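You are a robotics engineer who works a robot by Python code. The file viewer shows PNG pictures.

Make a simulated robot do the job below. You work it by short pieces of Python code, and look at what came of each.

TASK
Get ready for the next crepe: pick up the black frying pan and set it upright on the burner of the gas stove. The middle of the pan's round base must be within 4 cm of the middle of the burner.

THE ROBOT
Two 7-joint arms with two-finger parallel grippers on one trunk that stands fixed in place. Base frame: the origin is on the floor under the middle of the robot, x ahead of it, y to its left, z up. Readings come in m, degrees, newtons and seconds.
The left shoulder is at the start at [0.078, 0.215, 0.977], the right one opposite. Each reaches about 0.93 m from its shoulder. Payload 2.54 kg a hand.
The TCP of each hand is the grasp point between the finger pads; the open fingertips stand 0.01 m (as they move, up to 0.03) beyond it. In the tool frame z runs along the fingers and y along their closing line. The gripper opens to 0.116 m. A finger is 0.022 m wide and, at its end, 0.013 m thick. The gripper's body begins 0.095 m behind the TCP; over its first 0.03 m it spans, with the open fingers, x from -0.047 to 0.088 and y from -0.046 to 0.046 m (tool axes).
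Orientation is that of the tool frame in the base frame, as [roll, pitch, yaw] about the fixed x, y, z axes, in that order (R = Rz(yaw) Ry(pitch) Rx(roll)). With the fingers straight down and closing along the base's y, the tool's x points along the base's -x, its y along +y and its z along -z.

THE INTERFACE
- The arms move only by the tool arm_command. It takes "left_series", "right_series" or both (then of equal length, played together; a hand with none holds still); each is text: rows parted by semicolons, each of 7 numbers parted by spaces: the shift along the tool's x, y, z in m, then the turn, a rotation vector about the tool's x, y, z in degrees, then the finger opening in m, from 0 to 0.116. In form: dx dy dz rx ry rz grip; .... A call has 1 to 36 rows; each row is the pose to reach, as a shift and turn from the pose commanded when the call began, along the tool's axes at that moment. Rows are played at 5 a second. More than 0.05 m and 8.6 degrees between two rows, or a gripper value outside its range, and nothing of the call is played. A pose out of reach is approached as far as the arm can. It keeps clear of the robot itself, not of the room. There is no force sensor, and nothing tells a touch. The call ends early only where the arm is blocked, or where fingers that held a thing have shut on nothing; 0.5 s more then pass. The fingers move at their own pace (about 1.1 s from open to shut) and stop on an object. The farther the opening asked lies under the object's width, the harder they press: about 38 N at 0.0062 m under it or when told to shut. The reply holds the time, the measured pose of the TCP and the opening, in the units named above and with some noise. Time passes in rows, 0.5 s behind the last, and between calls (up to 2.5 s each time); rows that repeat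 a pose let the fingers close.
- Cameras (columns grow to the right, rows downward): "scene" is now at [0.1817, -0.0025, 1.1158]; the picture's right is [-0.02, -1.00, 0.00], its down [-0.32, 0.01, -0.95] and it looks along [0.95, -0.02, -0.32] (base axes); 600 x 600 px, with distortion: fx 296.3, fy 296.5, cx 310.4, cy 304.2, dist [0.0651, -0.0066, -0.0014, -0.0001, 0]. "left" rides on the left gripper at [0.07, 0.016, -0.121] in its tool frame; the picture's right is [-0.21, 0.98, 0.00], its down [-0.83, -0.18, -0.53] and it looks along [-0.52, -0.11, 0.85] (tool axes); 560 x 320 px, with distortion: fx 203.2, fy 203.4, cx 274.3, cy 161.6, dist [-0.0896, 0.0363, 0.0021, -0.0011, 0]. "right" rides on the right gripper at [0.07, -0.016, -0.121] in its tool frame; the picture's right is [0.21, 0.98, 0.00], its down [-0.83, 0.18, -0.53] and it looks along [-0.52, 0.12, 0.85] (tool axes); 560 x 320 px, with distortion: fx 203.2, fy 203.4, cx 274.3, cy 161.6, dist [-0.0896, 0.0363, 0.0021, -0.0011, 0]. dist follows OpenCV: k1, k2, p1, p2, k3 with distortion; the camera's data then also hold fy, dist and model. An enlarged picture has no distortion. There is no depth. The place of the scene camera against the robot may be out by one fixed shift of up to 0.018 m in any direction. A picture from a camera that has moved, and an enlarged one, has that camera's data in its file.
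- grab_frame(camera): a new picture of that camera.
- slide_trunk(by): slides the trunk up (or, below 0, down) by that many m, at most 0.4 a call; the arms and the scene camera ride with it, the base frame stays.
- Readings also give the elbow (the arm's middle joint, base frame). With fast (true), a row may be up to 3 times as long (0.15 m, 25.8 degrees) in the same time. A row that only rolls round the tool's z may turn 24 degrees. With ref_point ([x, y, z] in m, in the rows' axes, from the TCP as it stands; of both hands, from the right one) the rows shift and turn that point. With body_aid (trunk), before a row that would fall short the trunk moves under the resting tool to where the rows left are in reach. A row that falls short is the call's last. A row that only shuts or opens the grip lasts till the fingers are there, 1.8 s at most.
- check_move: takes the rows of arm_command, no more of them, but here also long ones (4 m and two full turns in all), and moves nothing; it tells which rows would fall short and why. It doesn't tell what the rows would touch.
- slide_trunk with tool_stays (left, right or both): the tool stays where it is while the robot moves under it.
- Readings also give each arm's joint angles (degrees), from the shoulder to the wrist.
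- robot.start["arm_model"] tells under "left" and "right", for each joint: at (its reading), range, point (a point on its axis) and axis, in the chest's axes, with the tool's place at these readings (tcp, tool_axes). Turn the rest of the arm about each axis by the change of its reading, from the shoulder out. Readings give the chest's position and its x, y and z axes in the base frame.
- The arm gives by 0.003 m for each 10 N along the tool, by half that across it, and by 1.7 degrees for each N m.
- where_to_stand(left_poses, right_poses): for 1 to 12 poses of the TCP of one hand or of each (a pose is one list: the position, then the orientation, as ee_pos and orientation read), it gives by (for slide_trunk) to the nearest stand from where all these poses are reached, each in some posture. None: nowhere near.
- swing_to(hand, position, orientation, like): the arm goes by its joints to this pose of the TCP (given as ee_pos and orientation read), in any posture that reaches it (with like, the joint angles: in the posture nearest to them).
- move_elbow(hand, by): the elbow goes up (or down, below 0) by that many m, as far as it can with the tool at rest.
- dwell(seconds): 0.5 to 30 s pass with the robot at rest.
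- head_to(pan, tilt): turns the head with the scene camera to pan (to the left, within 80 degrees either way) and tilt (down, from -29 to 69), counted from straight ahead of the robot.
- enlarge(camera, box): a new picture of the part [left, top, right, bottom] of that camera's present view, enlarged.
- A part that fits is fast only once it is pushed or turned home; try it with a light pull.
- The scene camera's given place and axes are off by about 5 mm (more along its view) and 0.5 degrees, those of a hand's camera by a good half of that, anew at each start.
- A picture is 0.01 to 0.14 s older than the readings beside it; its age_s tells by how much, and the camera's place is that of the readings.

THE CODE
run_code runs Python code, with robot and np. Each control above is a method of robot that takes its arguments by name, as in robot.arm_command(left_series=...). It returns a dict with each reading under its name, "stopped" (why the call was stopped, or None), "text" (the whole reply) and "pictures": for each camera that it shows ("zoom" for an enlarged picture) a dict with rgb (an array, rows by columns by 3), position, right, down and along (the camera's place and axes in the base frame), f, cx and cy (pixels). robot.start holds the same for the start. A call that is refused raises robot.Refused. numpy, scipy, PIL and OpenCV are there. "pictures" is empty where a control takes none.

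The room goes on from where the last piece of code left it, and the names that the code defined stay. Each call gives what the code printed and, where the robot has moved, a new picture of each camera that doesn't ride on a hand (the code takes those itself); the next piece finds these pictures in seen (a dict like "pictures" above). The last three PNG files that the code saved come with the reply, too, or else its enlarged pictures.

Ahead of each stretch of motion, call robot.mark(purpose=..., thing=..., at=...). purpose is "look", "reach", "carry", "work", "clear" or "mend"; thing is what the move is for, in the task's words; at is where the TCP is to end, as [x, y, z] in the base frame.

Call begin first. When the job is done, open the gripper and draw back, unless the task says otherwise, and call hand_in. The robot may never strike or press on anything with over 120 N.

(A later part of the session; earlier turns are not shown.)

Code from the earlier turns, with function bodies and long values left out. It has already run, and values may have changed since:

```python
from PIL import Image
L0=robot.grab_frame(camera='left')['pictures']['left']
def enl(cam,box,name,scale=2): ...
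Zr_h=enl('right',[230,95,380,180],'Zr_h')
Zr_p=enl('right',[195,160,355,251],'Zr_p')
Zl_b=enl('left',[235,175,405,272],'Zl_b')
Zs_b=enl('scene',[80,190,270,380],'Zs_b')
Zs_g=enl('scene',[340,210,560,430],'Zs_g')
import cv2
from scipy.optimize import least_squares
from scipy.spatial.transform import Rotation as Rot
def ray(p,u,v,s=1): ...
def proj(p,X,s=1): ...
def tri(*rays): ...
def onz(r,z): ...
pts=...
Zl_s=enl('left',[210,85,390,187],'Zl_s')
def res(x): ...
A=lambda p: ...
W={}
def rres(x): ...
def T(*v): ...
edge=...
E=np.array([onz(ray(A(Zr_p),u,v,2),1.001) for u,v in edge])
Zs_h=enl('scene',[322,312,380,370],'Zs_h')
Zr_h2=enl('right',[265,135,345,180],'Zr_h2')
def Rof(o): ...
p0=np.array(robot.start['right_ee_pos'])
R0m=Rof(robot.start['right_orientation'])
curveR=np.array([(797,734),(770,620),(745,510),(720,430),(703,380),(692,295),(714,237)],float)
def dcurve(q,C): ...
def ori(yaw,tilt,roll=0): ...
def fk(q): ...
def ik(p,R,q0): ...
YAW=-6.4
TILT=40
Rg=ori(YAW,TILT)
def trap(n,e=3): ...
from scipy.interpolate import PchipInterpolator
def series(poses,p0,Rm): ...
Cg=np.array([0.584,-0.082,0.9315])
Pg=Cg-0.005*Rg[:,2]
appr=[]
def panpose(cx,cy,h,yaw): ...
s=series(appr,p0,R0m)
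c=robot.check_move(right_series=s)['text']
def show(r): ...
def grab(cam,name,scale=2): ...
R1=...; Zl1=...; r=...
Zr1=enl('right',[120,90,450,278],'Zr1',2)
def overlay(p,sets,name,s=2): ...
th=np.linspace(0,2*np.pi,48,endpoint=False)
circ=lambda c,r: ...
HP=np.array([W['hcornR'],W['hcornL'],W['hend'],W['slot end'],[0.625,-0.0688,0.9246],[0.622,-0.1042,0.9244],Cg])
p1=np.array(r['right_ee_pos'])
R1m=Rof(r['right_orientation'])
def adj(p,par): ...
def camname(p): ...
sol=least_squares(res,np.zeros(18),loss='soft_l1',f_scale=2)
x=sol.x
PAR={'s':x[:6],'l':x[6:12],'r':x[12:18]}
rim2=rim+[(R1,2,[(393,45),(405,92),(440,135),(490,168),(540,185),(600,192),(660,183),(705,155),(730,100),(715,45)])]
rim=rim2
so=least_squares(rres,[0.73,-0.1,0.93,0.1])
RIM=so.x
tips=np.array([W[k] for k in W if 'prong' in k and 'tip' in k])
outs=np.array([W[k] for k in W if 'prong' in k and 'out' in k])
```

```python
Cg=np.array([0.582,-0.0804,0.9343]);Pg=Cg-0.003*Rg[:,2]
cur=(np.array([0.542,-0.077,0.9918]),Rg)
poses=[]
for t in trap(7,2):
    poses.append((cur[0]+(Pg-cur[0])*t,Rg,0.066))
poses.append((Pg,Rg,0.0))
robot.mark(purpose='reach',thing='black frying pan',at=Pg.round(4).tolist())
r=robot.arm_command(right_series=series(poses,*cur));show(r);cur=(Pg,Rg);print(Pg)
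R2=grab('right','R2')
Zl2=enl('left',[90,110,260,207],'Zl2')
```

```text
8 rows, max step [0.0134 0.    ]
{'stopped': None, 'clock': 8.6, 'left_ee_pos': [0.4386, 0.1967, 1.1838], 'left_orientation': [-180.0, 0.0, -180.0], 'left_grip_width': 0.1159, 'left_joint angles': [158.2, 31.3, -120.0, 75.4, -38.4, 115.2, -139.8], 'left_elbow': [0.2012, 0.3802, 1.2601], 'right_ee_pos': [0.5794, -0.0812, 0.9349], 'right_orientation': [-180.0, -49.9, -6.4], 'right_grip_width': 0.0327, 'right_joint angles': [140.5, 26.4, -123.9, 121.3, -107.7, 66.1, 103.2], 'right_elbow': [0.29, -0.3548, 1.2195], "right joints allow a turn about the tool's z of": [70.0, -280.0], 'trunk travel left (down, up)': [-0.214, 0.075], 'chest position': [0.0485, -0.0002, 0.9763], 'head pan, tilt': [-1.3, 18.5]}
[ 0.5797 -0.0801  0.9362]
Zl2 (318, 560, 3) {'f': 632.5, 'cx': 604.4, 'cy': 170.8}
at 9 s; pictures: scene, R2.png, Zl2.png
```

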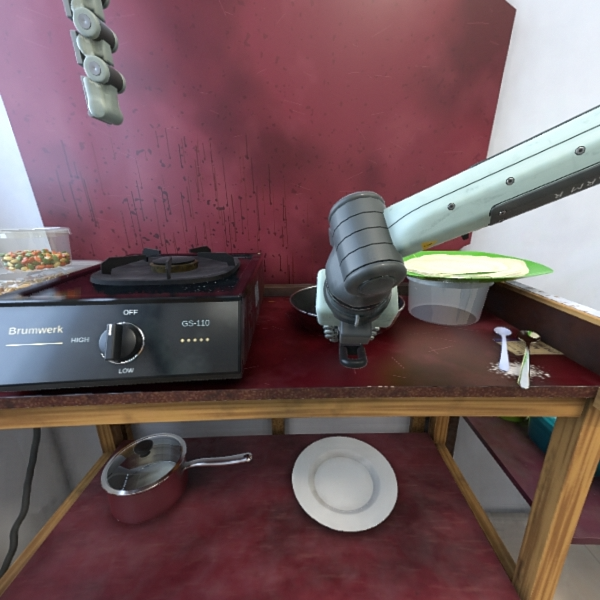

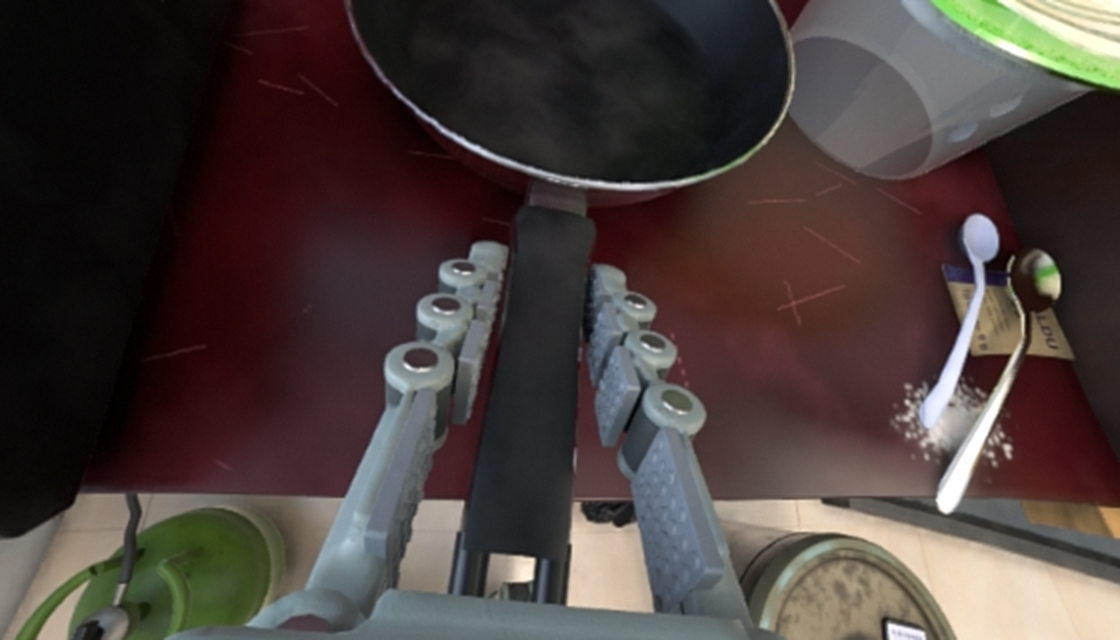

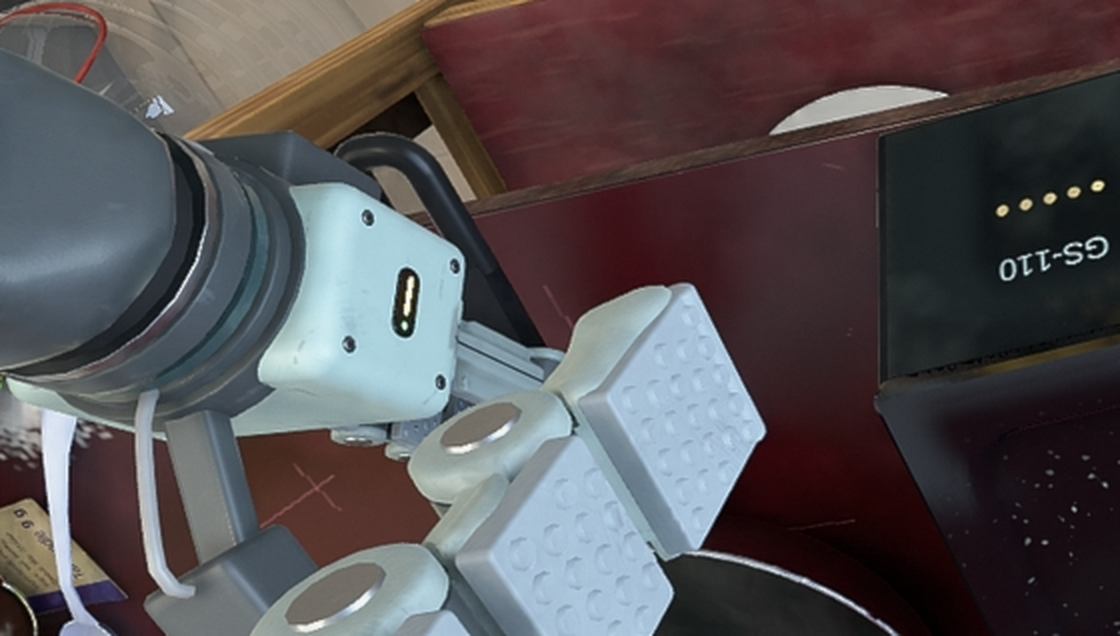

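```python
def rimpts(c,n,r,N=120):
    n=n/np.linalg.norm(n);a=np.cross([0,1,0],n);a/=np.linalg.norm(a);b=np.cross(n,a)
    t=np.linspace(0,2*np.pi,N,endpoint=False);return c+r*(np.outer(np.cos(t),a)+np.outer(np.sin(t),b))
def fitrim(obs,x0,r=None):
    r=r or RIM[3]
    rays=[ray(A(p),u,v,s) for p,s,L in obs for u,v in L]
    def f(x):
        n=np.array([x[3],x[4],1]);n=n/np.linalg.norm(n);out=[]
        for o,d in rays:
            X=o+d*((x[:3]-o)@n)/(d@n);e=X-x[:3];rad=e/np.linalg.norm(e);tn=np.cross(n,rad)
            m=np.cross(tn,d);m/=np.linalg.norm(m)
            out.append((np.linalg.norm(e)-r)*abs(m@rad))
        return np.array(out)
    s=least_squares(f,x0);return s.x,np.abs(s.fun).max()
obs=[(R2,2,[(351,10),(365,52),(400,95),(450,135),(500,161),(560,179),(620,186),(680,182),(740,160),(780,118),(792,70),(782,20)]),(Zl2,2,[(700,553),(760,568),(820,597),(865,630)])]
print(fitrim(obs,np.r_[RIM[:3],0,0]))
C0=np.array([RIM[0],RIM[1],0.8846]);ZT=0.8846
off=Rg.T@(Pg-C0)
def panpose(cx,cy,h,yaw,up=0):
    R=ori(yaw,TILT-up);return np.array([cx,cy,ZT+h])+R@off,R
K=np.array([(C0[0],C0[1],0,YAW,0),(C0[0]-0.002,C0[1]+0.001,0.016,YAW,1.2),(0.738,-0.092,0.028,-5,2),(0.715,-0.082,0.033,-2,2)])
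f=PchipInterpolator([0,0.33,0.66,1],K)
poses=[(*panpose(*f(t)),0.0) for t in trap(7,2)]
Pend=panpose(0.749,0.2355,0.1445,38)[0]
robot.mark(purpose='carry',thing='black frying pan',at=Pend.round(4).tolist())
r=robot.arm_command(right_series=series(poses,*cur));show(r);cur=poses[-1][:2];print(cur[0])
R3=grab('right','R3')
Zl3=enl('left',[100,160,290,268],'Zl3')
Zs3=enl('scene',[250,240,420,410],'Zs3')
```

```text
(array([ 0.7522, -0.0982,  0.94  , -0.0573, -0.0524]), np.float64(0.0021857878203529937))
7 rows, max step [0.0128 1.3586]
{'stopped': None, 'clock': 10.3, 'left_ee_pos': [0.4389, 0.1966, 1.1836], 'left_orientation': [-180.0, 0.0, -180.0], 'left_grip_width': 0.1159, 'left_joint angles': [158.2, 31.4, -120.0, 75.4, -38.4, 115.2, -139.7], 'left_elbow': [0.2007, 0.3815, 1.261], 'right_ee_pos': [0.5366, -0.0769, 0.9601], 'right_orientation': [179.6, -51.3, -1.8], 'right_grip_width': 0.0327, 'right_joint angles': [145.6, 29.8, -120.8, 128.2, -105.3, 67.1, 101.7], 'right_elbow': [0.2633, -0.3719, 1.2274], "right joints allow a turn about the tool's z of": [70.0, -280.0], 'trunk travel left (down, up)': [-0.214, 0.075], 'chest position': [0.0488, -0.0003, 0.9767], 'head pan, tilt': [-1.3, 18.5]}
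[ 0.5376 -0.0758  0.9631]
Zl3 (318, 560, 3) {'f': 569.6, 'cx': 514.2, 'cy': 5.7}
Zs3 (600, 600, 3) {'f': 1052.2, 'cx': 214.0, 'cy': 226.9}
at 10 s; pictures: scene, R3.png, Zl3.png, Zs3.png
```

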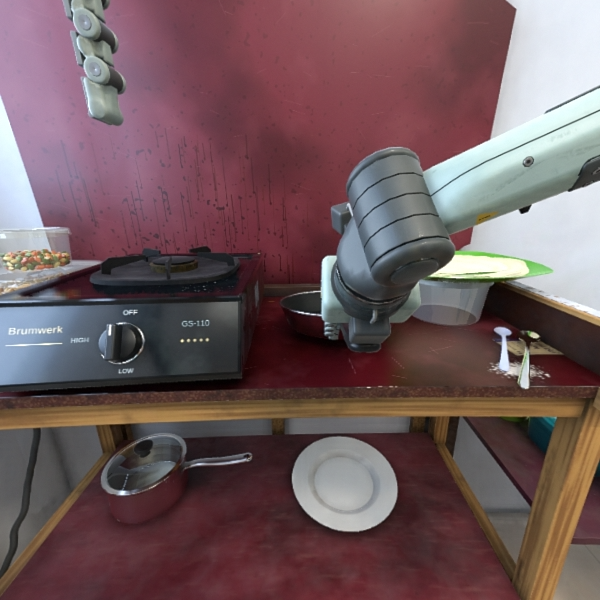

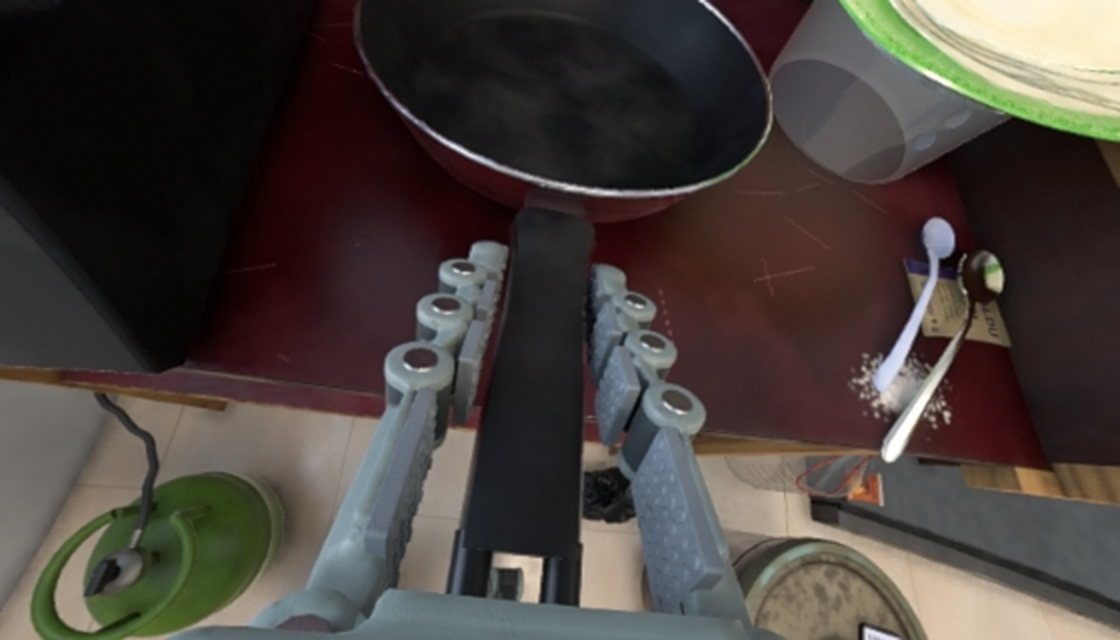

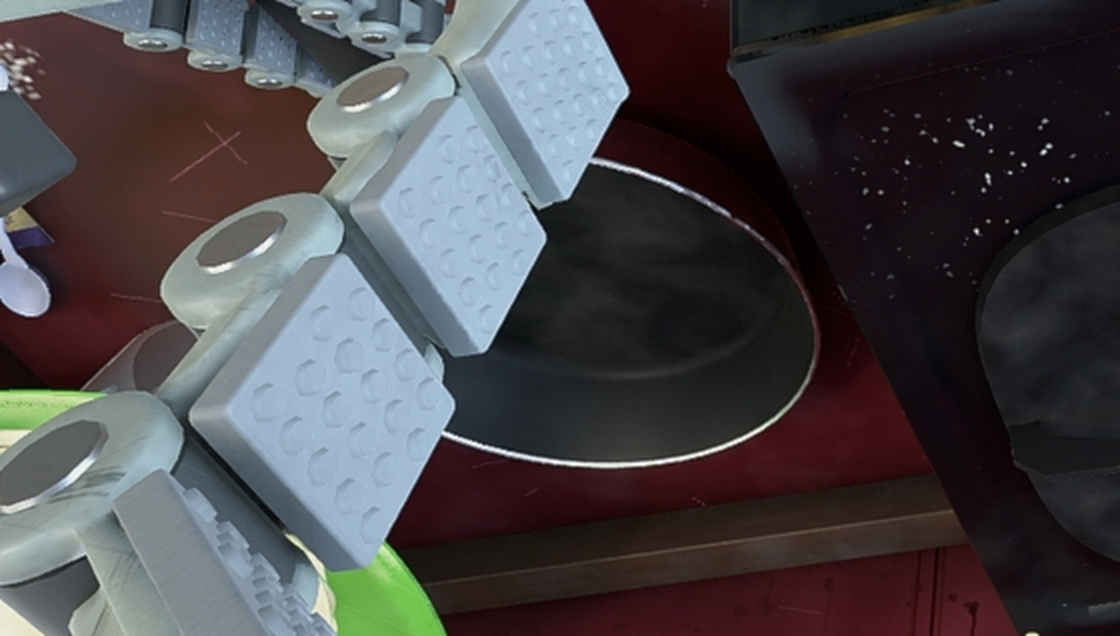

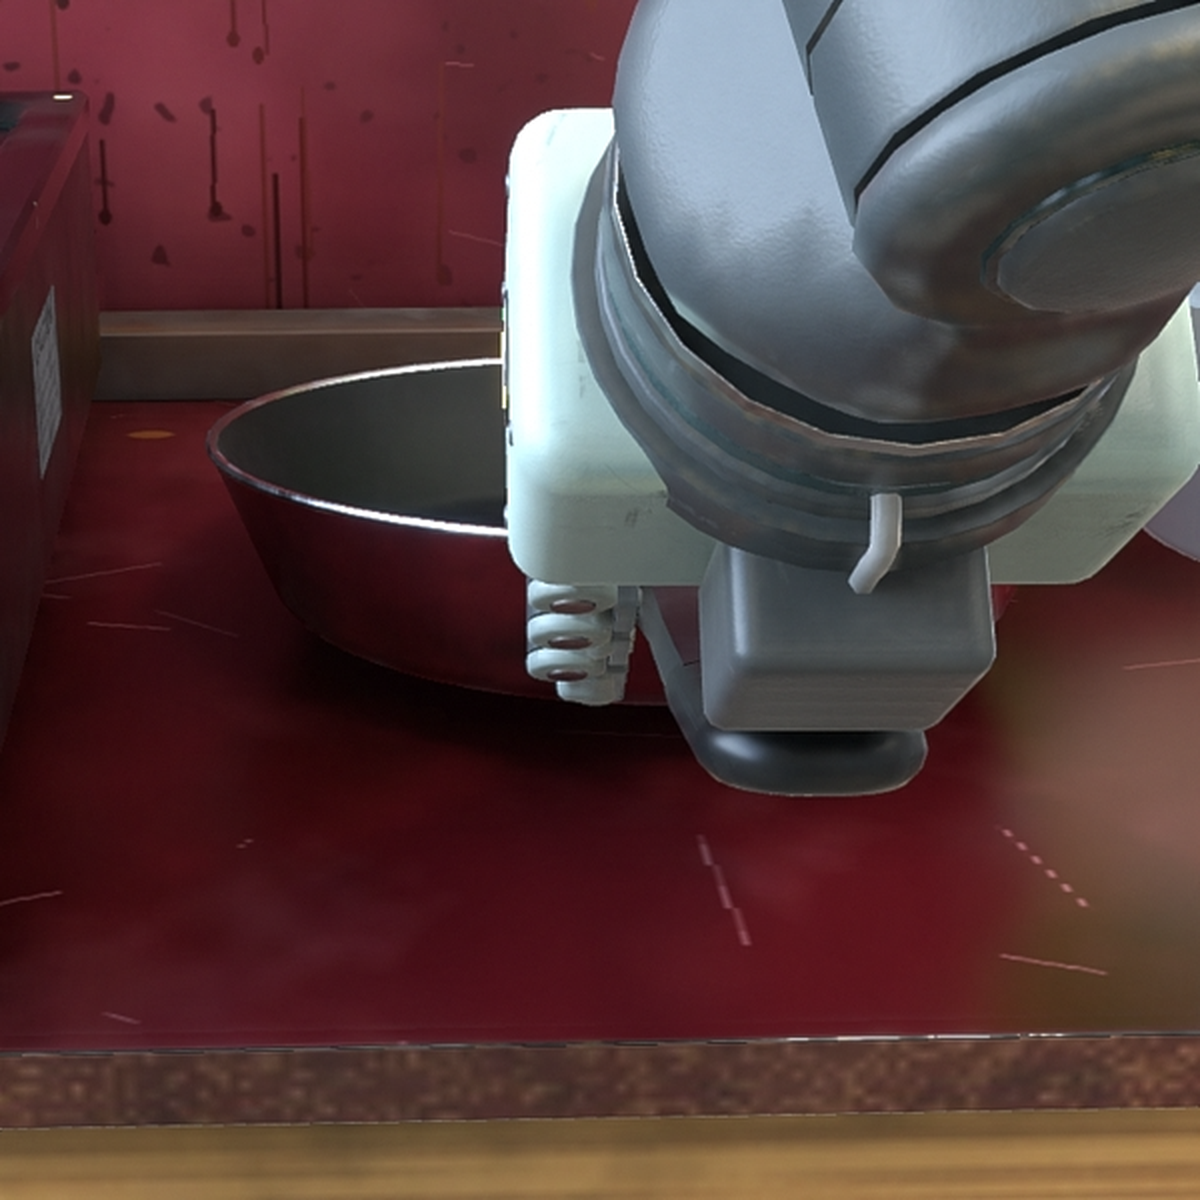

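```python
obs=[(R3,2,[(358,15),(362,55),(388,97),(435,135),(490,163),(550,184),(620,193),(680,190),(735,170),(765,135),(769,95),(745,47),(710,7)]),
(Zl3,2,[(598,161),(660,180),(720,209),(780,257),(815,320),(808,380),(765,428),(700,455),(620,465),(530,458),(448,436)]),
(Zs3,2,[(497,362),(400,369),(300,388),(235,414),(212,445),(240,477),(300,499),(400,520),(500,531)])]
x3,e=fitrim(obs,np.r_[0.71,-0.08,0.95,0,0]);print(x3,e,np.degrees(np.arctan(x3[3:])))
n=np.r_[x3[3:],1];n/=np.linalg.norm(n)
HPAN=RIM[2]-ZT
B=rimpts(x3[:3]-n*HPAN,n,0.09);print('base z',B[:,2].min()-ZT,B[:,2].max()-ZT)
Zl3b=enl('left',[70,100,190,168],'Zl3b')
```

```text
[ 0.7136 -0.0824  0.9408  0.1062 -0.0088] 0.00213456950664565 [ 6.0594 -0.504 ]
base z -0.0015433586758049067 0.017516894092293844
Zl3b (318, 560, 3) {'f': 873.7, 'cx': 927.4, 'cy': 286.3}
at 10 s; pictures: Zl3b.png
```

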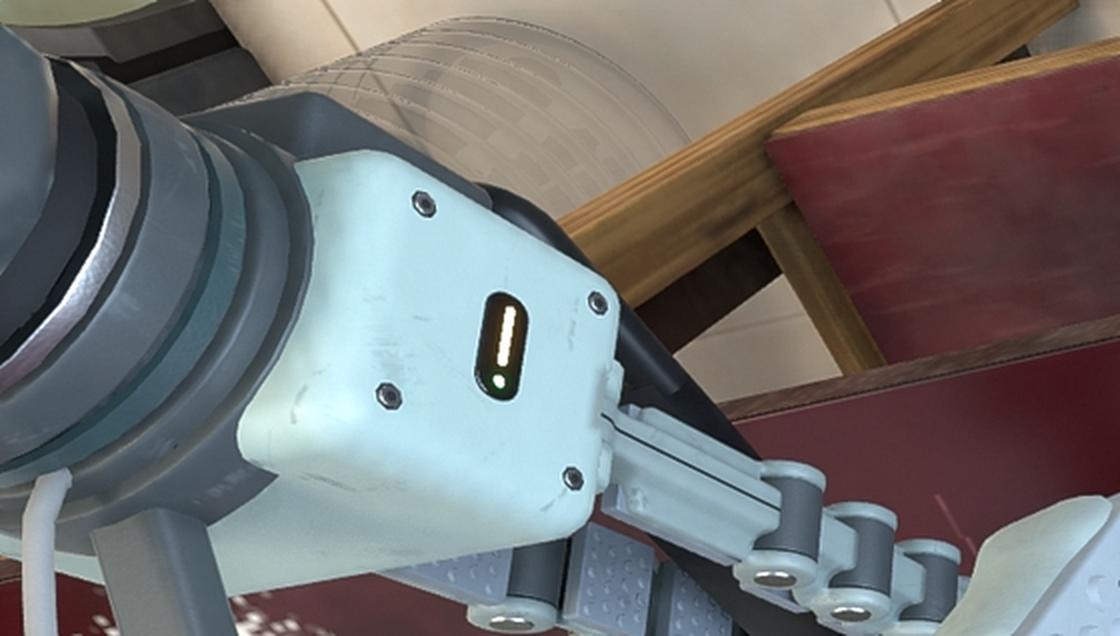

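```python
p3=np.array(r['right_ee_pos']);R3m=Rof(r['right_orientation'])
def tool_ray(p,u,v,s=2):
    o,d=ray(A(p),u,v,s);return R3m.T@(o-p3),R3m.T@d
for nm,u,v in[('front edge',820,730),('fl',715,727),('fr',935,727),('rear edge',860,672),('rl',735,670),('rr',992,668)]:
    o,d=tool_ray(Zs3,u,v);print(nm,o+d*(-0.047-o[0])/d[0],d)
for nm,u,v in[('loop bottom',815,796),('loop mid',815,757)]:
    o,d=tool_ray(Zs3,u,v);print(nm,o+d*(0-o[1])/d[1])
# pan frame now, and handle points in it
def panframe(c,n,hd):
    n=n/np.linalg.norm(n);a=hd-n*(hd@n);a/=np.linalg.norm(a);return np.stack([a,np.cross(n,a),n],1)
F0=panframe(RIM[:3],np.array([0,0,1.]),RIM[:3]-W['slot end'])
loc={k:F0.T@(W[k]-RIM[:3]) for k in('hend','slot end','hcornL','hcornR','rootL','rootR')}
print(loc)
def fitpan(obs,feat,x0):
    rays=[ray(A(p),u,v,s) for p,s,L in obs for u,v in L]
    def f(x):
        F=Rot.from_euler('xyz',x[3:],degrees=True).as_matrix();n=F[:,2];out=[]
        for o,d in rays:
            X=o+d*((x[:3]-o)@n)/(d@n);e=X-x[:3];rad=e/np.linalg.norm(e);tn=np.cross(n,rad)
            m=np.cross(tn,d);m/=np.linalg.norm(m)
            out.append((np.linalg.norm(e)-RIM[3])*abs(m@rad))
        for k,p,u,v in feat:
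            o,d=ray(A(p),u,v,2);out+=list(2*np.cross(x[:3]+F@loc[k]-o,d))
        return np.array(out)
    s=least_squares(f,x0,x_scale=[.01]*3+[1]*3);return s.x,np.abs(s.fun).max()
X3,e=fitpan(obs,[('hcornL',R3,465,548),('hcornR',R3,578,557),('rootL',R3,511,228),('rootR',R3,594,234)],np.r_[x3[:3],0,6,-2]);print(X3,e)
F3=Rof(X3[3:])
for k in loc: print(k,R3m.T@(X3[:3]+F3@loc[k]-p3),proj(A(Zs3),X3[:3]+F3@loc[k],2))
Zs3b=enl('scene',[335,310,395,370],'Zs3b')
```

```text
front edge [-0.047  -0.0015 -0.1252] [0.2122 0.1612 0.9638]
fl [-0.047  -0.015  -0.1267] [0.2149 0.1134 0.97  ]
fr [-0.047   0.0126 -0.1271] [0.2116 0.2121 0.9541]
rear edge [-0.047  -0.0017 -0.1555] [0.2375 0.1796 0.9546]
rl [-0.047  -0.0159 -0.1563] [0.2404 0.123  0.9629]
rr [-0.047   0.0127 -0.1575] [0.2364 0.2375 0.9422]
loop bottom [-0.0524  0.     -0.1091]
loop mid [-0.0475  0.     -0.1108]
{'hend': array([-0.2911,  0.0002,  0.0156]), 'slot end': array([-0.2851, -0.    ,  0.0142]), 'hcornL': array([-0.2476,  0.0147,  0.0144]), 'hcornR': array([-0.2464, -0.0137,  0.0134]), 'rootL': array([-0.1374,  0.0176, -0.005 ]), 'rootR': array([-0.1341, -0.0166, -0.0063])}
[ 0.7132 -0.0821  0.9412  0.2075  6.1834 -1.6173] 0.0031384282629946247
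hend [-0.0476  0.0012 -0.1041] [[816.0298 767.9491]]
slot end [-0.0456  0.0013 -0.0983] [[809.71   761.7861]]
hcornL [-0.0252 -0.0138 -0.0669] [[675.8026 673.152 ]]
hcornR [-0.0254  0.0147 -0.0651] [[856.2947 677.8672]]
rootL [ 0.0177 -0.0178  0.0364] [[604.7155 592.487 ]]
rootR [0.0183 0.0164 0.0403] [[765.8093 595.206 ]]
Zs3b (600, 600, 3) {'f': 2974.7, 'cx': -245.8, 'cy': -58.3}
at 10 s; pictures: Zs3b.png
```

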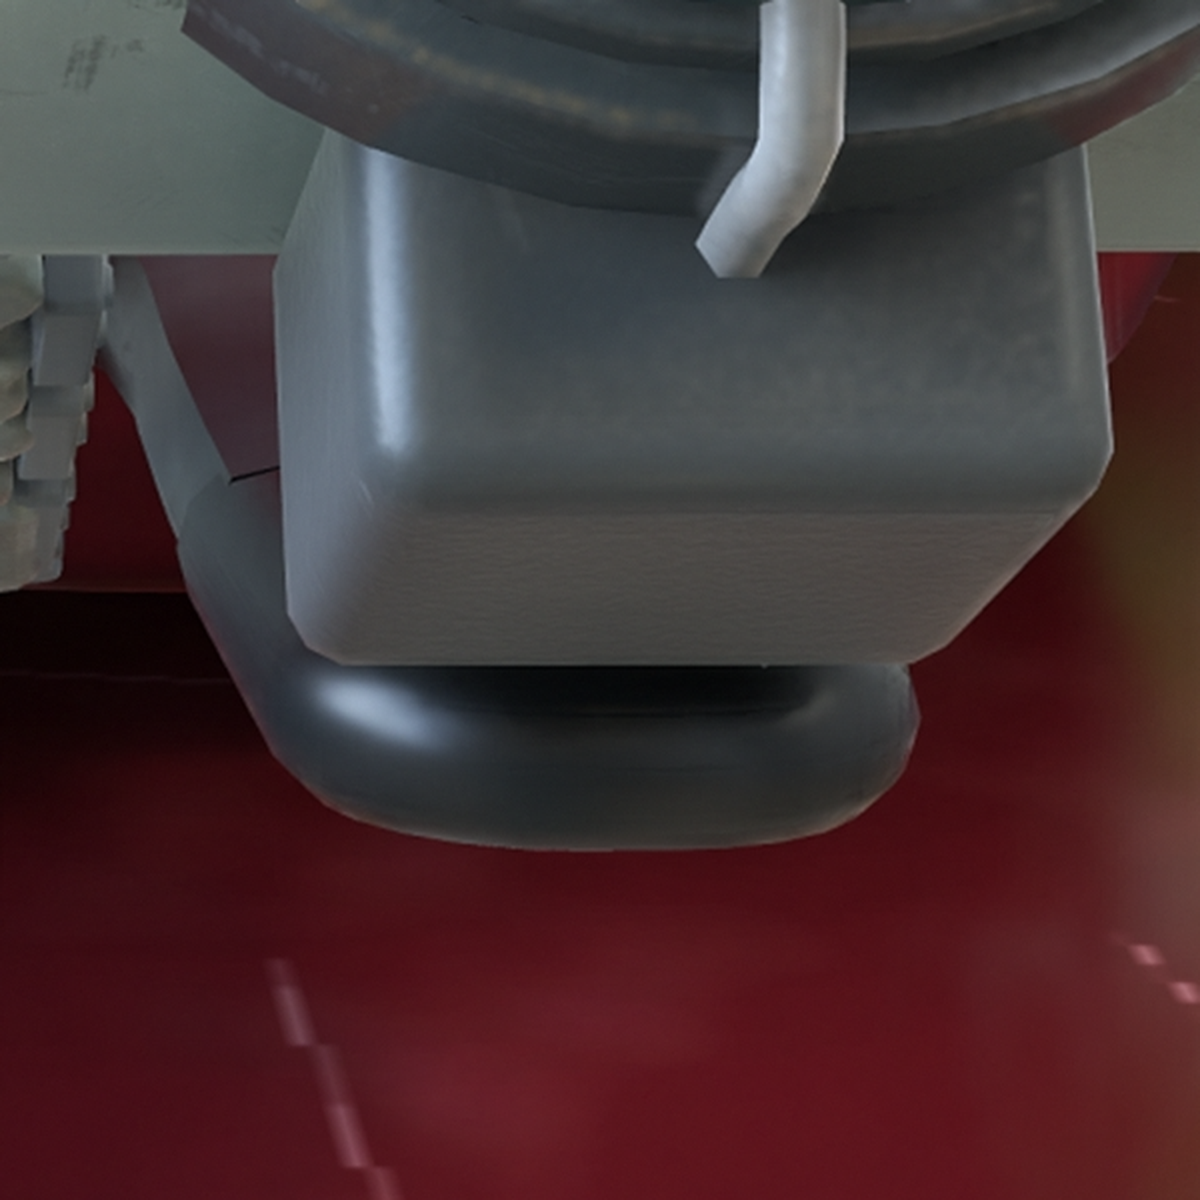

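```python
def tr1(u,v):
    o,d=ray(A(Zl1),u,v,2);return R1m.T@(o-p1),R1m.T@d
print('box front left',tri(tr1(171,240),tool_ray(Zs3b,300,640)))
print('box rear left',tri(tr1(42,174),tool_ray(Zs3b,392,480)))
for nm,u,v in[('body bottom front',262,315),('body front',274,345),('body top front',240,520),('body bottom rear',100,234)]:
    o,d=tr1(u,v);print(nm,o+d*(-0.045-o[1])/d[1])
o,d=tool_ray(Zs3b,150,255);print(o+d*(-0.098-o[2])/d[2])
print('hcornL',tri(tool_ray(Zs3b,231,481),tool_ray(R3,465,548)))
print('pred loop in left',proj(A(Zl3b),X3[:3]+F3@loc['hend'],2))
```

```text
box front left (array([-0.0427, -0.0138, -0.1126]), array([0.0006, 0.0006]))
box rear left (array([-0.0427, -0.0131, -0.1434]), array([0.0006, 0.0006]))
body bottom front [-0.0175 -0.045  -0.1187]
body front [-0.0122 -0.045  -0.1142]
body top front [ 0.0285 -0.045  -0.115 ]
body bottom rear [-0.0175 -0.045  -0.158 ]
[-0.0201 -0.0193 -0.098 ]
hcornL (array([-0.0241, -0.013 , -0.0675]), array([0.0005, 0.0005]))
pred loop in left [[455.6999 205.8236]]
at 10 s; pictures: none, as the robot has not moved
```

```python
def setinhand(X,cur):
    global IH
    F=Rof(X[3:]);b=X[:3]-F[:,2]*HPAN
    IH=(F.T@(cur[0]-b),F.T@cur[1])
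def pp(cx,cy,h,yaw,pitch=0,roll=0):
    F=Rof([roll,pitch,yaw]);return np.array([cx,cy,ZT+h])+F@IH[0],F@IH[1]
setinhand(X3,cur)
b3=X3[:3]-F3[:,2]*HPAN;print(b3)
k0=(b3[0],b3[1],b3[2]-ZT,X3[5],X3[4],X3[3])
K=np.array([k0,(0.695,-0.076,0.022,2,1.5,0),(0.665,-0.068,0.034,8,-1,0)])
f=PchipInterpolator([0,0.5,1],K)
poses=[(*pp(*f(t)),0.0) for t in trap(7,2)]
rest=[(0.62,-0.066,0.06,16,-1),(0.617,-0.064,0.125,20,-1),(0.635,-0.02,0.18,24,-1),(0.70,0.13,0.19,32,-1),(0.749,0.2355,0.17,38,0),(0.749,0.2355,0.1445,38,0)]
c=robot.check_move(right_series=series(poses+[(*pp(*k),0.0) for k in rest],*cur))['text'];print(c)
print([q[0] for q in poses])
if 'every row' in c:
    r=robot.arm_command(right_series=series(poses,*cur));show(r);cur=poses[-1][:2];print(cur[0],Rot.from_matrix(cur[1]).as_euler('xyz',degrees=True))
    R4=grab('right','R4')
    Zl4=enl('left',[100,150,290,258],'Zl4')
    Zs4=enl('scene',[250,240,440,430],'Zs4')
```

```text
[ 0.708  -0.0818  0.893 ]
13 rows, max step [0.1494 8.    ]
right hand would fall short: row 8, 9 (row 8: joint 4 at its end (1 is at the shoulder); short by 0.046 m and 7.0 degrees; another posture of the arm reaches the last pose; with body_aid the robot looks for a place from which the rows are in reach)
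[array([ 0.5358, -0.0761,  0.9627]), array([ 0.5315, -0.0771,  0.9622]), array([ 0.5236, -0.0794,  0.9621]), array([ 0.5147, -0.0824,  0.9631]), array([ 0.5027, -0.0864,  0.9646]), array([ 0.4934, -0.0897,  0.9659]), array([ 0.4886, -0.0914,  0.9668])]
at 10 s; pictures: scene
```

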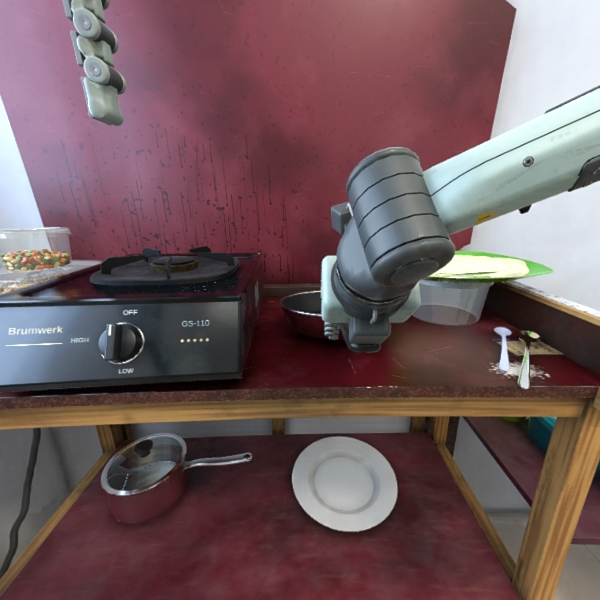

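```python
ZP=1.0035
E=np.array([onz(ray(A(Zr_p),u,v,2),ZP) for u,v in edge])
E1=np.array([onz(ray(A(R1),u,v,2),ZP) for u,v in[(742,0),(762,40),(790,75),(840,111),(900,140),(960,162),(1030,172)]]);print(E,E1)
sf=T((Zl_s,76,538,2),(Zs_b,995,668,2))[0];sb=T((Zl_b,252,628,2),(Zs_b,1130,396,2))[0];print(sf,sb)
Ed=PchipInterpolator(np.arange(len(E)),E)(np.linspace(0,len(E)-1,100))
PL=np.vstack([Ed+(np.array([0.78,-0.32,ZP])-Ed)*t-np.array([0,0,0.06*t]) for t in(0,0.1,0.2,0.3,0.45)])
from scipy.spatial import cKDTree
PT=cKDTree(PL)
def clear(k):
    k=list(k)+[0]*(6-len(k));F=Rof([k[5],k[4],k[3]]);b=np.array([k[0],k[1],ZT+k[2]])
    P=np.vstack([rimpts(b+F[:,2]*HPAN*t,F[:,2],0.098+(0.118-0.098)*t) for t in(0,0.25,0.5,0.75,1.03)])
    dp=PT.query(P)[0].min()
    ys=sf[1]+(P[:,0]-sf[0])*(sb[1]-sf[1])/(sb[0]-sf[0])-0.002
    ds=np.hypot(np.maximum(ys-P[:,1],0),np.maximum(P[:,2]-1.005,0)).min()
    db=np.hypot(np.maximum(np.linalg.norm(P[:,:2]-[0.749,0.2355],axis=1)-0.125,0),np.maximum(P[:,2]-1.0293,0)).min()
    return np.array([dp,ds,db,P[:,2].min()-ZT])
for xb,yb in[(0.64,-0.064),(0.63,-0.066),(0.62,-0.067)]:
  for yw in(-4,2):
    K=np.array([k0,(0.695,-0.076,0.022,-1.5,1.5,0),(0.665,-0.068,0.034,-1,-1,0),(xb,yb,0.06,yw,-1,0),(xb,yb,0.125,yw+3,-1,0),(0.64,-0.02,0.18,14,-1,0),(0.70,0.13,0.19,29,-1,0),(0.749,0.2355,0.17,38,0,0)])
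    f=PchipInterpolator(np.arange(len(K)),K)
    print(xb,yw,np.array([clear(f(t)) for t in np.linspace(1,len(K)-1,80)]).min(0),robot.check_move(right_series=series([(*pp(*f(t)),0.0) for t in np.linspace(0,len(K)-1,22)[1:]],*cur))['text'])
```

```text
[[ 0.6382 -0.2733  1.0035]
 [ 0.6419 -0.2546  1.0035]
 [ 0.6467 -0.2353  1.0035]
 [ 0.653  -0.2183  1.0035]
 [ 0.6604 -0.2036  1.0035]
 [ 0.6725 -0.1923  1.0035]
 [ 0.6922 -0.1826  1.0035]
 [ 0.7188 -0.1738  1.0035]
 [ 0.7461 -0.1693  1.0035]
 [ 0.7813 -0.1678  1.0035]
 [ 0.8122 -0.1715  1.0035]
 [ 0.8465 -0.1811  1.0035]] [[ 0.7173 -0.1732  1.0035]
 [ 0.6907 -0.1801  1.0035]
 [ 0.6707 -0.1917  1.0035]
 [ 0.654  -0.2156  1.0035]
 [ 0.6432 -0.2468  1.0035]
 [ 0.6361 -0.2794  1.0035]
 [ 0.6362 -0.3197  1.0035]]
[0.5547 0.0708 1.0016] [0.9119 0.0899 1.0029]
21 rows, max step [0.0529 5.7407]
0.64 -4 [0.0115 0.0185 0.0253 0.0194] every row is in reach
21 rows, max step [0.0523 5.5556]
0.64 2 [0.0114 0.0186 0.0253 0.0194] every row is in reach
21 rows, max step [0.052  5.7407]
0.63 -4 [0.0136 0.02   0.0253 0.0194] every row is in reach
21 rows, max step [0.0514 5.5556]
0.63 2 [0.0135 0.0201 0.0253 0.0194] every row is in reach
21 rows, max step [0.0514 5.7407]
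0.62 -4 [0.017  0.0204 0.0253 0.0194] every row is in reach
21 rows, max step [0.0508 5.5556]
0.62 2 [0.0168 0.0205 0.0253 0.0194] every row is in reach
at 10 s; pictures: scene
```

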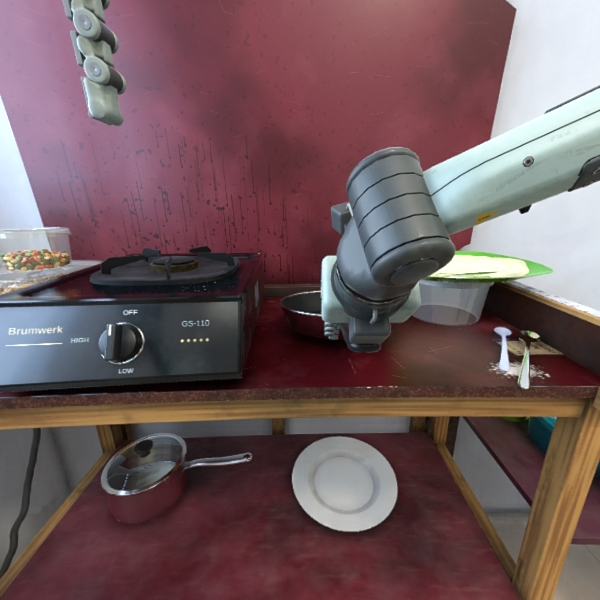

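```python
K=np.array([k0,(0.692,-0.075,0.022,-1.5,1.5,0),(0.66,-0.066,0.035,-1,-1,0)])
f=PchipInterpolator([0,0.5,1],K)
poses=[(*pp(*f(t)),0.0) for t in trap(7,2)]
r=robot.arm_command(right_series=series(poses,*cur));show(r);cur=poses[-1][:2];print(cur[0],Rot.from_matrix(cur[1]).as_euler('xyz',degrees=True))
R4=grab('right','R4')
Zl4=enl('left',[100,150,290,258],'Zl4')
Zs4=enl('scene',[250,240,440,430],'Zs4')
```

```text
7 rows, max step [0.0137 1.7994]
{'stopped': None, 'clock': 12.1, 'left_ee_pos': [0.439, 0.1967, 1.1835], 'left_orientation': [-180.0, 0.0, -180.0], 'left_grip_width': 0.1159, 'left_joint angles': [158.2, 31.4, -120.0, 75.5, -38.5, 115.2, -139.7], 'left_elbow': [0.2007, 0.3815, 1.261], 'right_ee_pos': [0.483, -0.0612, 0.9668], 'right_orientation': [-179.9, -59.0, -1.5], 'right_grip_width': 0.0327, 'right_joint angles': [149.6, 26.3, -117.2, 138.8, -110.1, 73.2, 116.2], 'right_elbow': [0.2489, -0.3574, 1.2541], "right joints allow a turn about the tool's z of": [60.0, -290.0], 'trunk travel left (down, up)': [-0.214, 0.075], 'chest position': [0.0489, -0.0002, 0.9767], 'head pan, tilt': [-1.3, 18.5]}
[ 0.4821 -0.0615  0.9678] [179.6885 -59.1843  -1.1158]
Zl4 (318, 560, 3) {'f': 570.0, 'cx': 514.5, 'cy': 35.0}
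Zs4 (600, 600, 3) {'f': 944.1, 'cx': 191.9, 'cy': 203.3}
at 12 s; pictures: scene, R4.png, Zl4.png, Zs4.png
```

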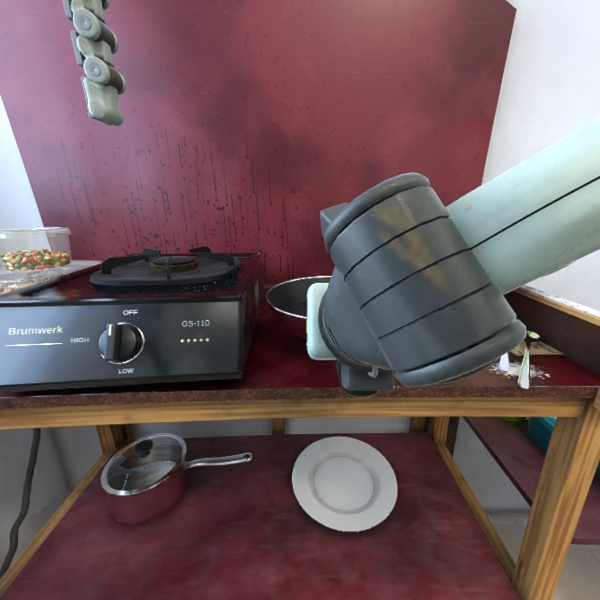

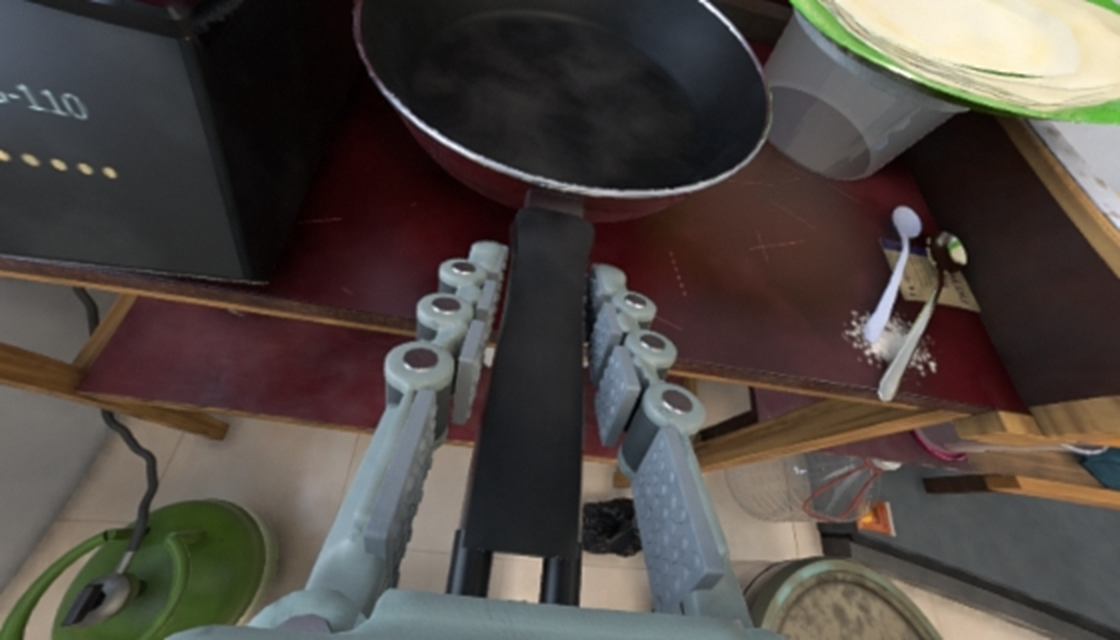

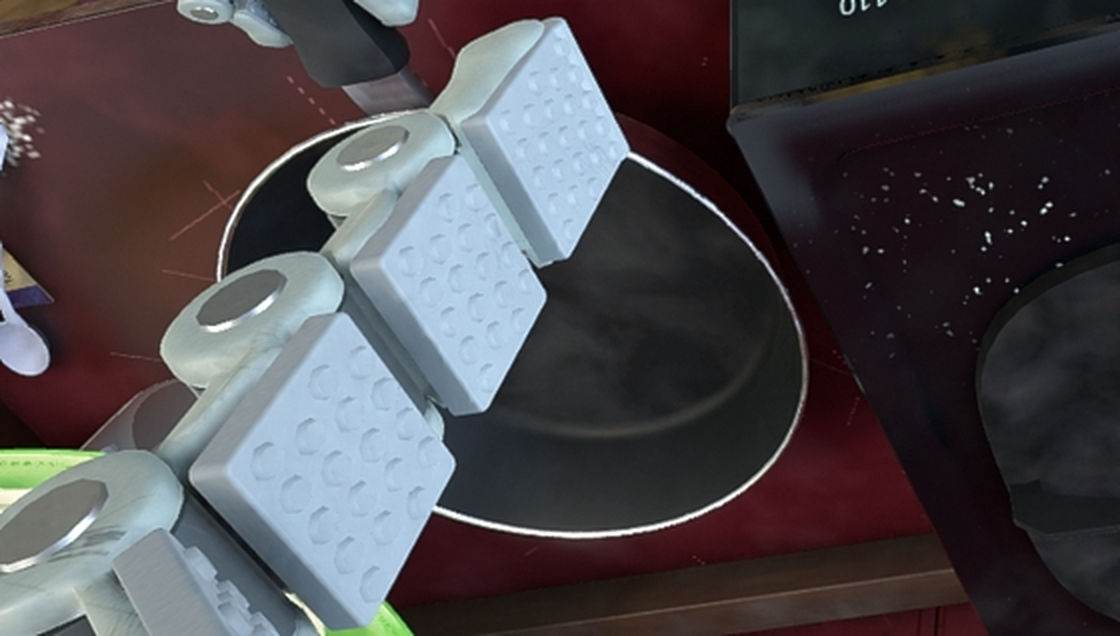

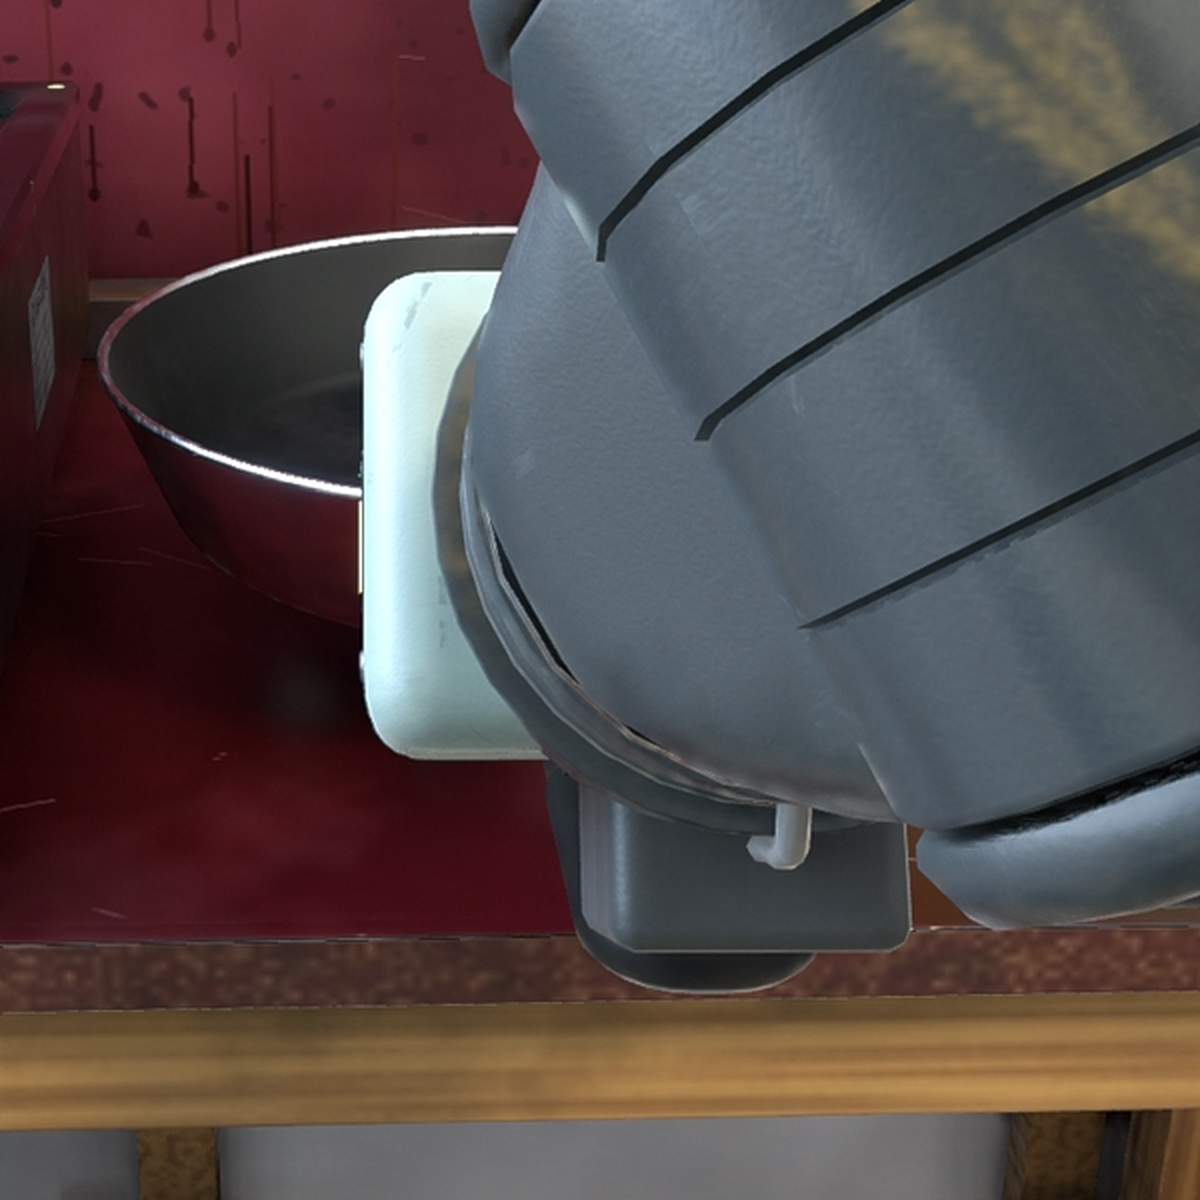

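```python
obs=[(R4,2,[(358,15),(362,55),(388,97),(435,135),(490,163),(550,184),(620,193),(680,190),(735,170),(765,135),(769,95),(745,47),(710,7)]),
(Zl4,2,[(632,156),(700,197),(760,255),(795,320),(805,385),(785,445),(735,494),(670,523),(590,535),(510,529),(440,511),(220,270),(232,215),(275,165),(330,133),(380,117)]),
(Zs4,2,[(510,230),(400,233),(300,247),(200,275),(130,315),(104,365),(130,413),(200,450),(280,476),(355,492)])]
X4,e=fitpan(obs,[('hcornL',R4,465,548),('hcornR',R4,578,557),('rootL',R4,511,228),('rootR',R4,594,234)],np.r_[0.66,-0.066,0.97,0,-1,-1]);print(X4,e)
setinhand(X4,cur);F4=Rof(X4[3:]);b4=X4[:3]-F4[:,2]*HPAN
k0=(b4[0],b4[1],b4[2]-ZT,X4[5],X4[4],X4[3]);print(k0)
K=np.array([k0,(0.626,-0.065,0.053,-1,-1.5,0),(0.619,-0.064,0.09,0,-1.5,0),(0.622,-0.057,0.14,4,-1.5,0),(0.642,-0.01,0.178,13,-1,0),(0.70,0.13,0.187,28,-0.5,0),(0.742,0.222,0.178,37,0,0),(0.749,0.2355,0.163,38,0,0)])
d=np.r_[0,np.cumsum(np.linalg.norm(np.diff(K[:,:3],axis=0),axis=1)*np.array([1.5,1.5,1.3,1.1,1,1.05,1.5]))]
f=PchipInterpolator(d/d[-1],K)
ts=trap(28,3)
poses=[(*pp(*f(t)),0.0) for t in ts]
for t,q in zip(ts,poses):print(f(t),clear(f(t)),q[0])
s=series(poses,*cur);print(robot.check_move(right_series=s)['text'])
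```

```text
[ 0.66   -0.0645  0.9728 -0.2468 -0.9623 -0.9415] 0.003836543215622601
(np.float64(0.6608255559551777), np.float64(-0.06471455351376348), np.float64(0.03977444986764178), np.float64(-0.941525468630623), np.float64(-0.962337130176315), np.float64(-0.2468346761454259))
[ 0.6562 -0.0648  0.0401 -0.9569 -1.0397 -0.2113] [0.0281 0.02   0.0708 0.0383] [ 0.4774 -0.0616  0.9678]
[ 0.6473 -0.0649  0.0415 -0.979  -1.1888 -0.1429] [0.0274 0.0197 0.0738 0.0395] [ 0.4684 -0.0617  0.9688]
[ 0.636  -0.065   0.0454 -0.9956 -1.3766 -0.0567] [0.0254 0.0192 0.0778 0.043 ] [ 0.4569 -0.0618  0.9721]
[ 0.6265 -0.065   0.0523 -1.     -1.499  -0.0005] [0.0222 0.0188 0.0815 0.0497] [ 0.4473 -0.0618  0.9786]
[ 0.6223 -0.0649  0.063  -0.8437 -1.5     0.    ] [0.0185 0.0184 0.0829 0.0604] [ 0.4432 -0.0621  0.9893]
[ 0.6196 -0.0644  0.0786 -0.4036 -1.5     0.    ] [0.0224 0.0195 0.0836 0.076 ] [ 0.4405 -0.0631  1.0049]
[ 0.619  -0.0638  0.0944  0.1909 -1.5     0.    ] [0.0289 0.025  0.0832 0.0919] [ 0.4399 -0.0643  1.0207]
[ 0.6196 -0.0623  0.1113  1.2244 -1.5     0.    ] [0.0364 0.0304 0.0836 0.1088] [ 0.4405 -0.066   1.0377]
[ 0.6208 -0.0597  0.1284  2.6893 -1.5     0.    ] [0.0445 0.0348 0.0862 0.1258] [ 0.4418 -0.068   1.0547]
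[ 0.6225 -0.0558  0.1432  4.4478 -1.4943  0.    ] [0.0525 0.0378 0.0879 0.1407] [ 0.4439 -0.0696  1.0696]
[ 0.6272 -0.0448  0.158   7.0312 -1.3685  0.    ] [0.0672 0.0424 0.0822 0.1557] [ 0.4495 -0.0666  1.0847]
[ 0.6344 -0.028   0.1709 10.1164 -1.1654  0.    ] [0.0851 0.0506 0.0699 0.1689] [ 0.4582 -0.0593  1.0983]
[ 0.6419 -0.0103  0.178  12.9545 -1.0019  0.    ] [0.1003 0.0569 0.0567 0.1762] [ 0.4676 -0.0503  1.1058]
[ 0.6491  0.0071  0.1803 15.341  -0.9095  0.    ] [0.1132 0.059  0.0451 0.1788] [ 0.4767 -0.0401  1.1085]
[ 0.6569  0.0261  0.1824 17.6139 -0.8332  0.    ] [0.1279 0.0609 0.039  0.1809] [ 0.4866 -0.0279  1.1108]
[ 0.6651  0.0463  0.184  19.7903 -0.7676  0.    ] [0.144  0.0625 0.0398 0.1827] [ 0.4971 -0.0141  1.1126]
[ 0.6737  0.0672  0.1853 21.8875 -0.7073  0.    ] [0.1613 0.0638 0.0407 0.1841] [0.5079 0.0007 1.1141]
[ 0.6823  0.0882  0.1862 23.9224 -0.647   0.    ] [0.1791 0.0648 0.0415 0.1851] [0.5191 0.0159 1.1152]
[ 0.691   0.1089  0.1868 25.9122 -0.5815  0.    ] [0.1968 0.0654 0.0419 0.1858] [0.5304 0.031  1.116 ]
[ 0.6995  0.1288  0.187  27.8739 -0.5054  0.    ] [0.2139 0.0657 0.042  0.1861] [0.5417 0.0454 1.1164]
[ 0.7083  0.1488  0.1867 29.9145 -0.4013  0.    ] [0.2311 0.0656 0.0417 0.186 ] [0.5537 0.0599 1.1164]
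[ 0.7176  0.1697  0.1856 32.0365 -0.2699  0.    ] [0.2492 0.0647 0.0406 0.1851] [0.5665 0.0752 1.1157]
[ 0.7268  0.1899  0.1837 34.0499 -0.14    0.    ] [0.2665 0.0631 0.0389 0.1835] [0.5792 0.0902 1.1143]
[ 0.7351  0.2078  0.1812 35.764  -0.0404  0.    ] [0.2817 0.0608 0.0365 0.1812] [0.5906 0.1038 1.1121]
[ 0.7419  0.2219  0.178  36.9883 -0.      0.    ] [0.2931 0.0576 0.0333 0.178 ] [0.5997 0.1148 1.109 ]
[ 0.7458  0.2295  0.1721 37.5885  0.      0.    ] [0.298  0.0517 0.0274 0.1721] [0.6047 0.121  1.1032]
[ 0.748   0.2337  0.1661 37.8859  0.      0.    ] [0.2998 0.0457 0.0214 0.1661] [0.6075 0.1244 1.0971]
[ 0.749   0.2355  0.163  38.      0.      0.    ] [0.3005 0.0426 0.0183 0.163 ] [0.6087 0.126  1.094 ]
28 rows, max step [0.02   3.0919]
every row is in reach
at 12 s; pictures: scene
```

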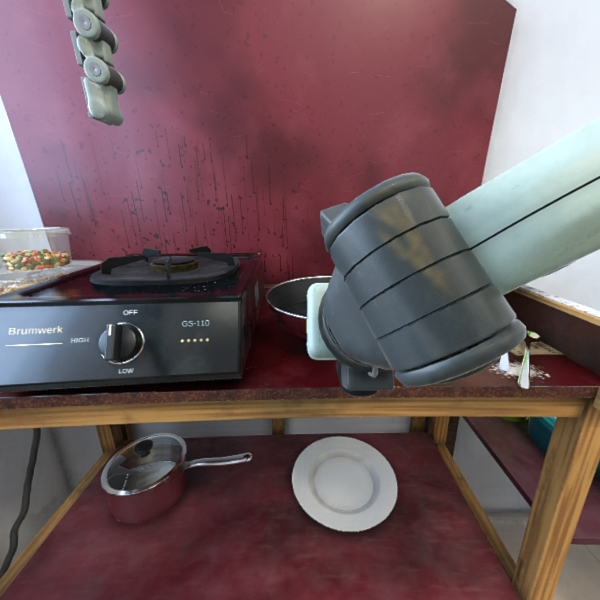

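```python
robot.mark(purpose='carry',thing='black frying pan',at=pp(0.749,0.2355,0.1447,38)[0].round(4).tolist())
r=robot.arm_command(right_series=s);show(r);cur=poses[-1][:2];print(cur[0],Rot.from_matrix(cur[1]).as_euler('xyz',degrees=True))
R5=grab('right','R5')
Zl5=enl('left',[190,155,440,297],'Zl5')
Zs5=enl('scene',[80,170,290,380],'Zs5')
```

```text
{'stopped': None, 'clock': 18.9, 'left_ee_pos': [0.439, 0.1969, 1.1835], 'left_orientation': [-180.0, 0.0, -180.0], 'left_grip_width': 0.1159, 'left_joint angles': [158.2, 31.3, -119.9, 75.3, -38.5, 115.2, -139.8], 'left_elbow': [0.2024, 0.3832, 1.2612], 'right_ee_pos': [0.6092, 0.1256, 1.0927], 'right_orientation': [-179.7, -58.0, 37.7], 'right_grip_width': 0.0327, 'right_joint angles': [127.2, 20.4, -95.3, 95.0, -95.5, 50.8, 50.2], 'right_elbow': [0.3455, -0.3184, 1.1776], "right joints allow a turn about the tool's z of": [120.0, -220.0], 'trunk travel left (down, up)': [-0.214, 0.075], 'chest position': [0.0489, -0.0001, 0.976], 'head pan, tilt': [-1.3, 18.5]}
[0.6087 0.126  1.094 ] [-179.8484  -58.2204   37.4321]
Zl5 (318, 560, 3) {'f': 431.8, 'cx': 186.5, 'cy': 15.3}
Zs5 (600, 600, 3) {'f': 856.2, 'cx': 650.4, 'cy': 381.7}
at 19 s; pictures: scene, R5.png, Zl5.png, Zs5.png
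```

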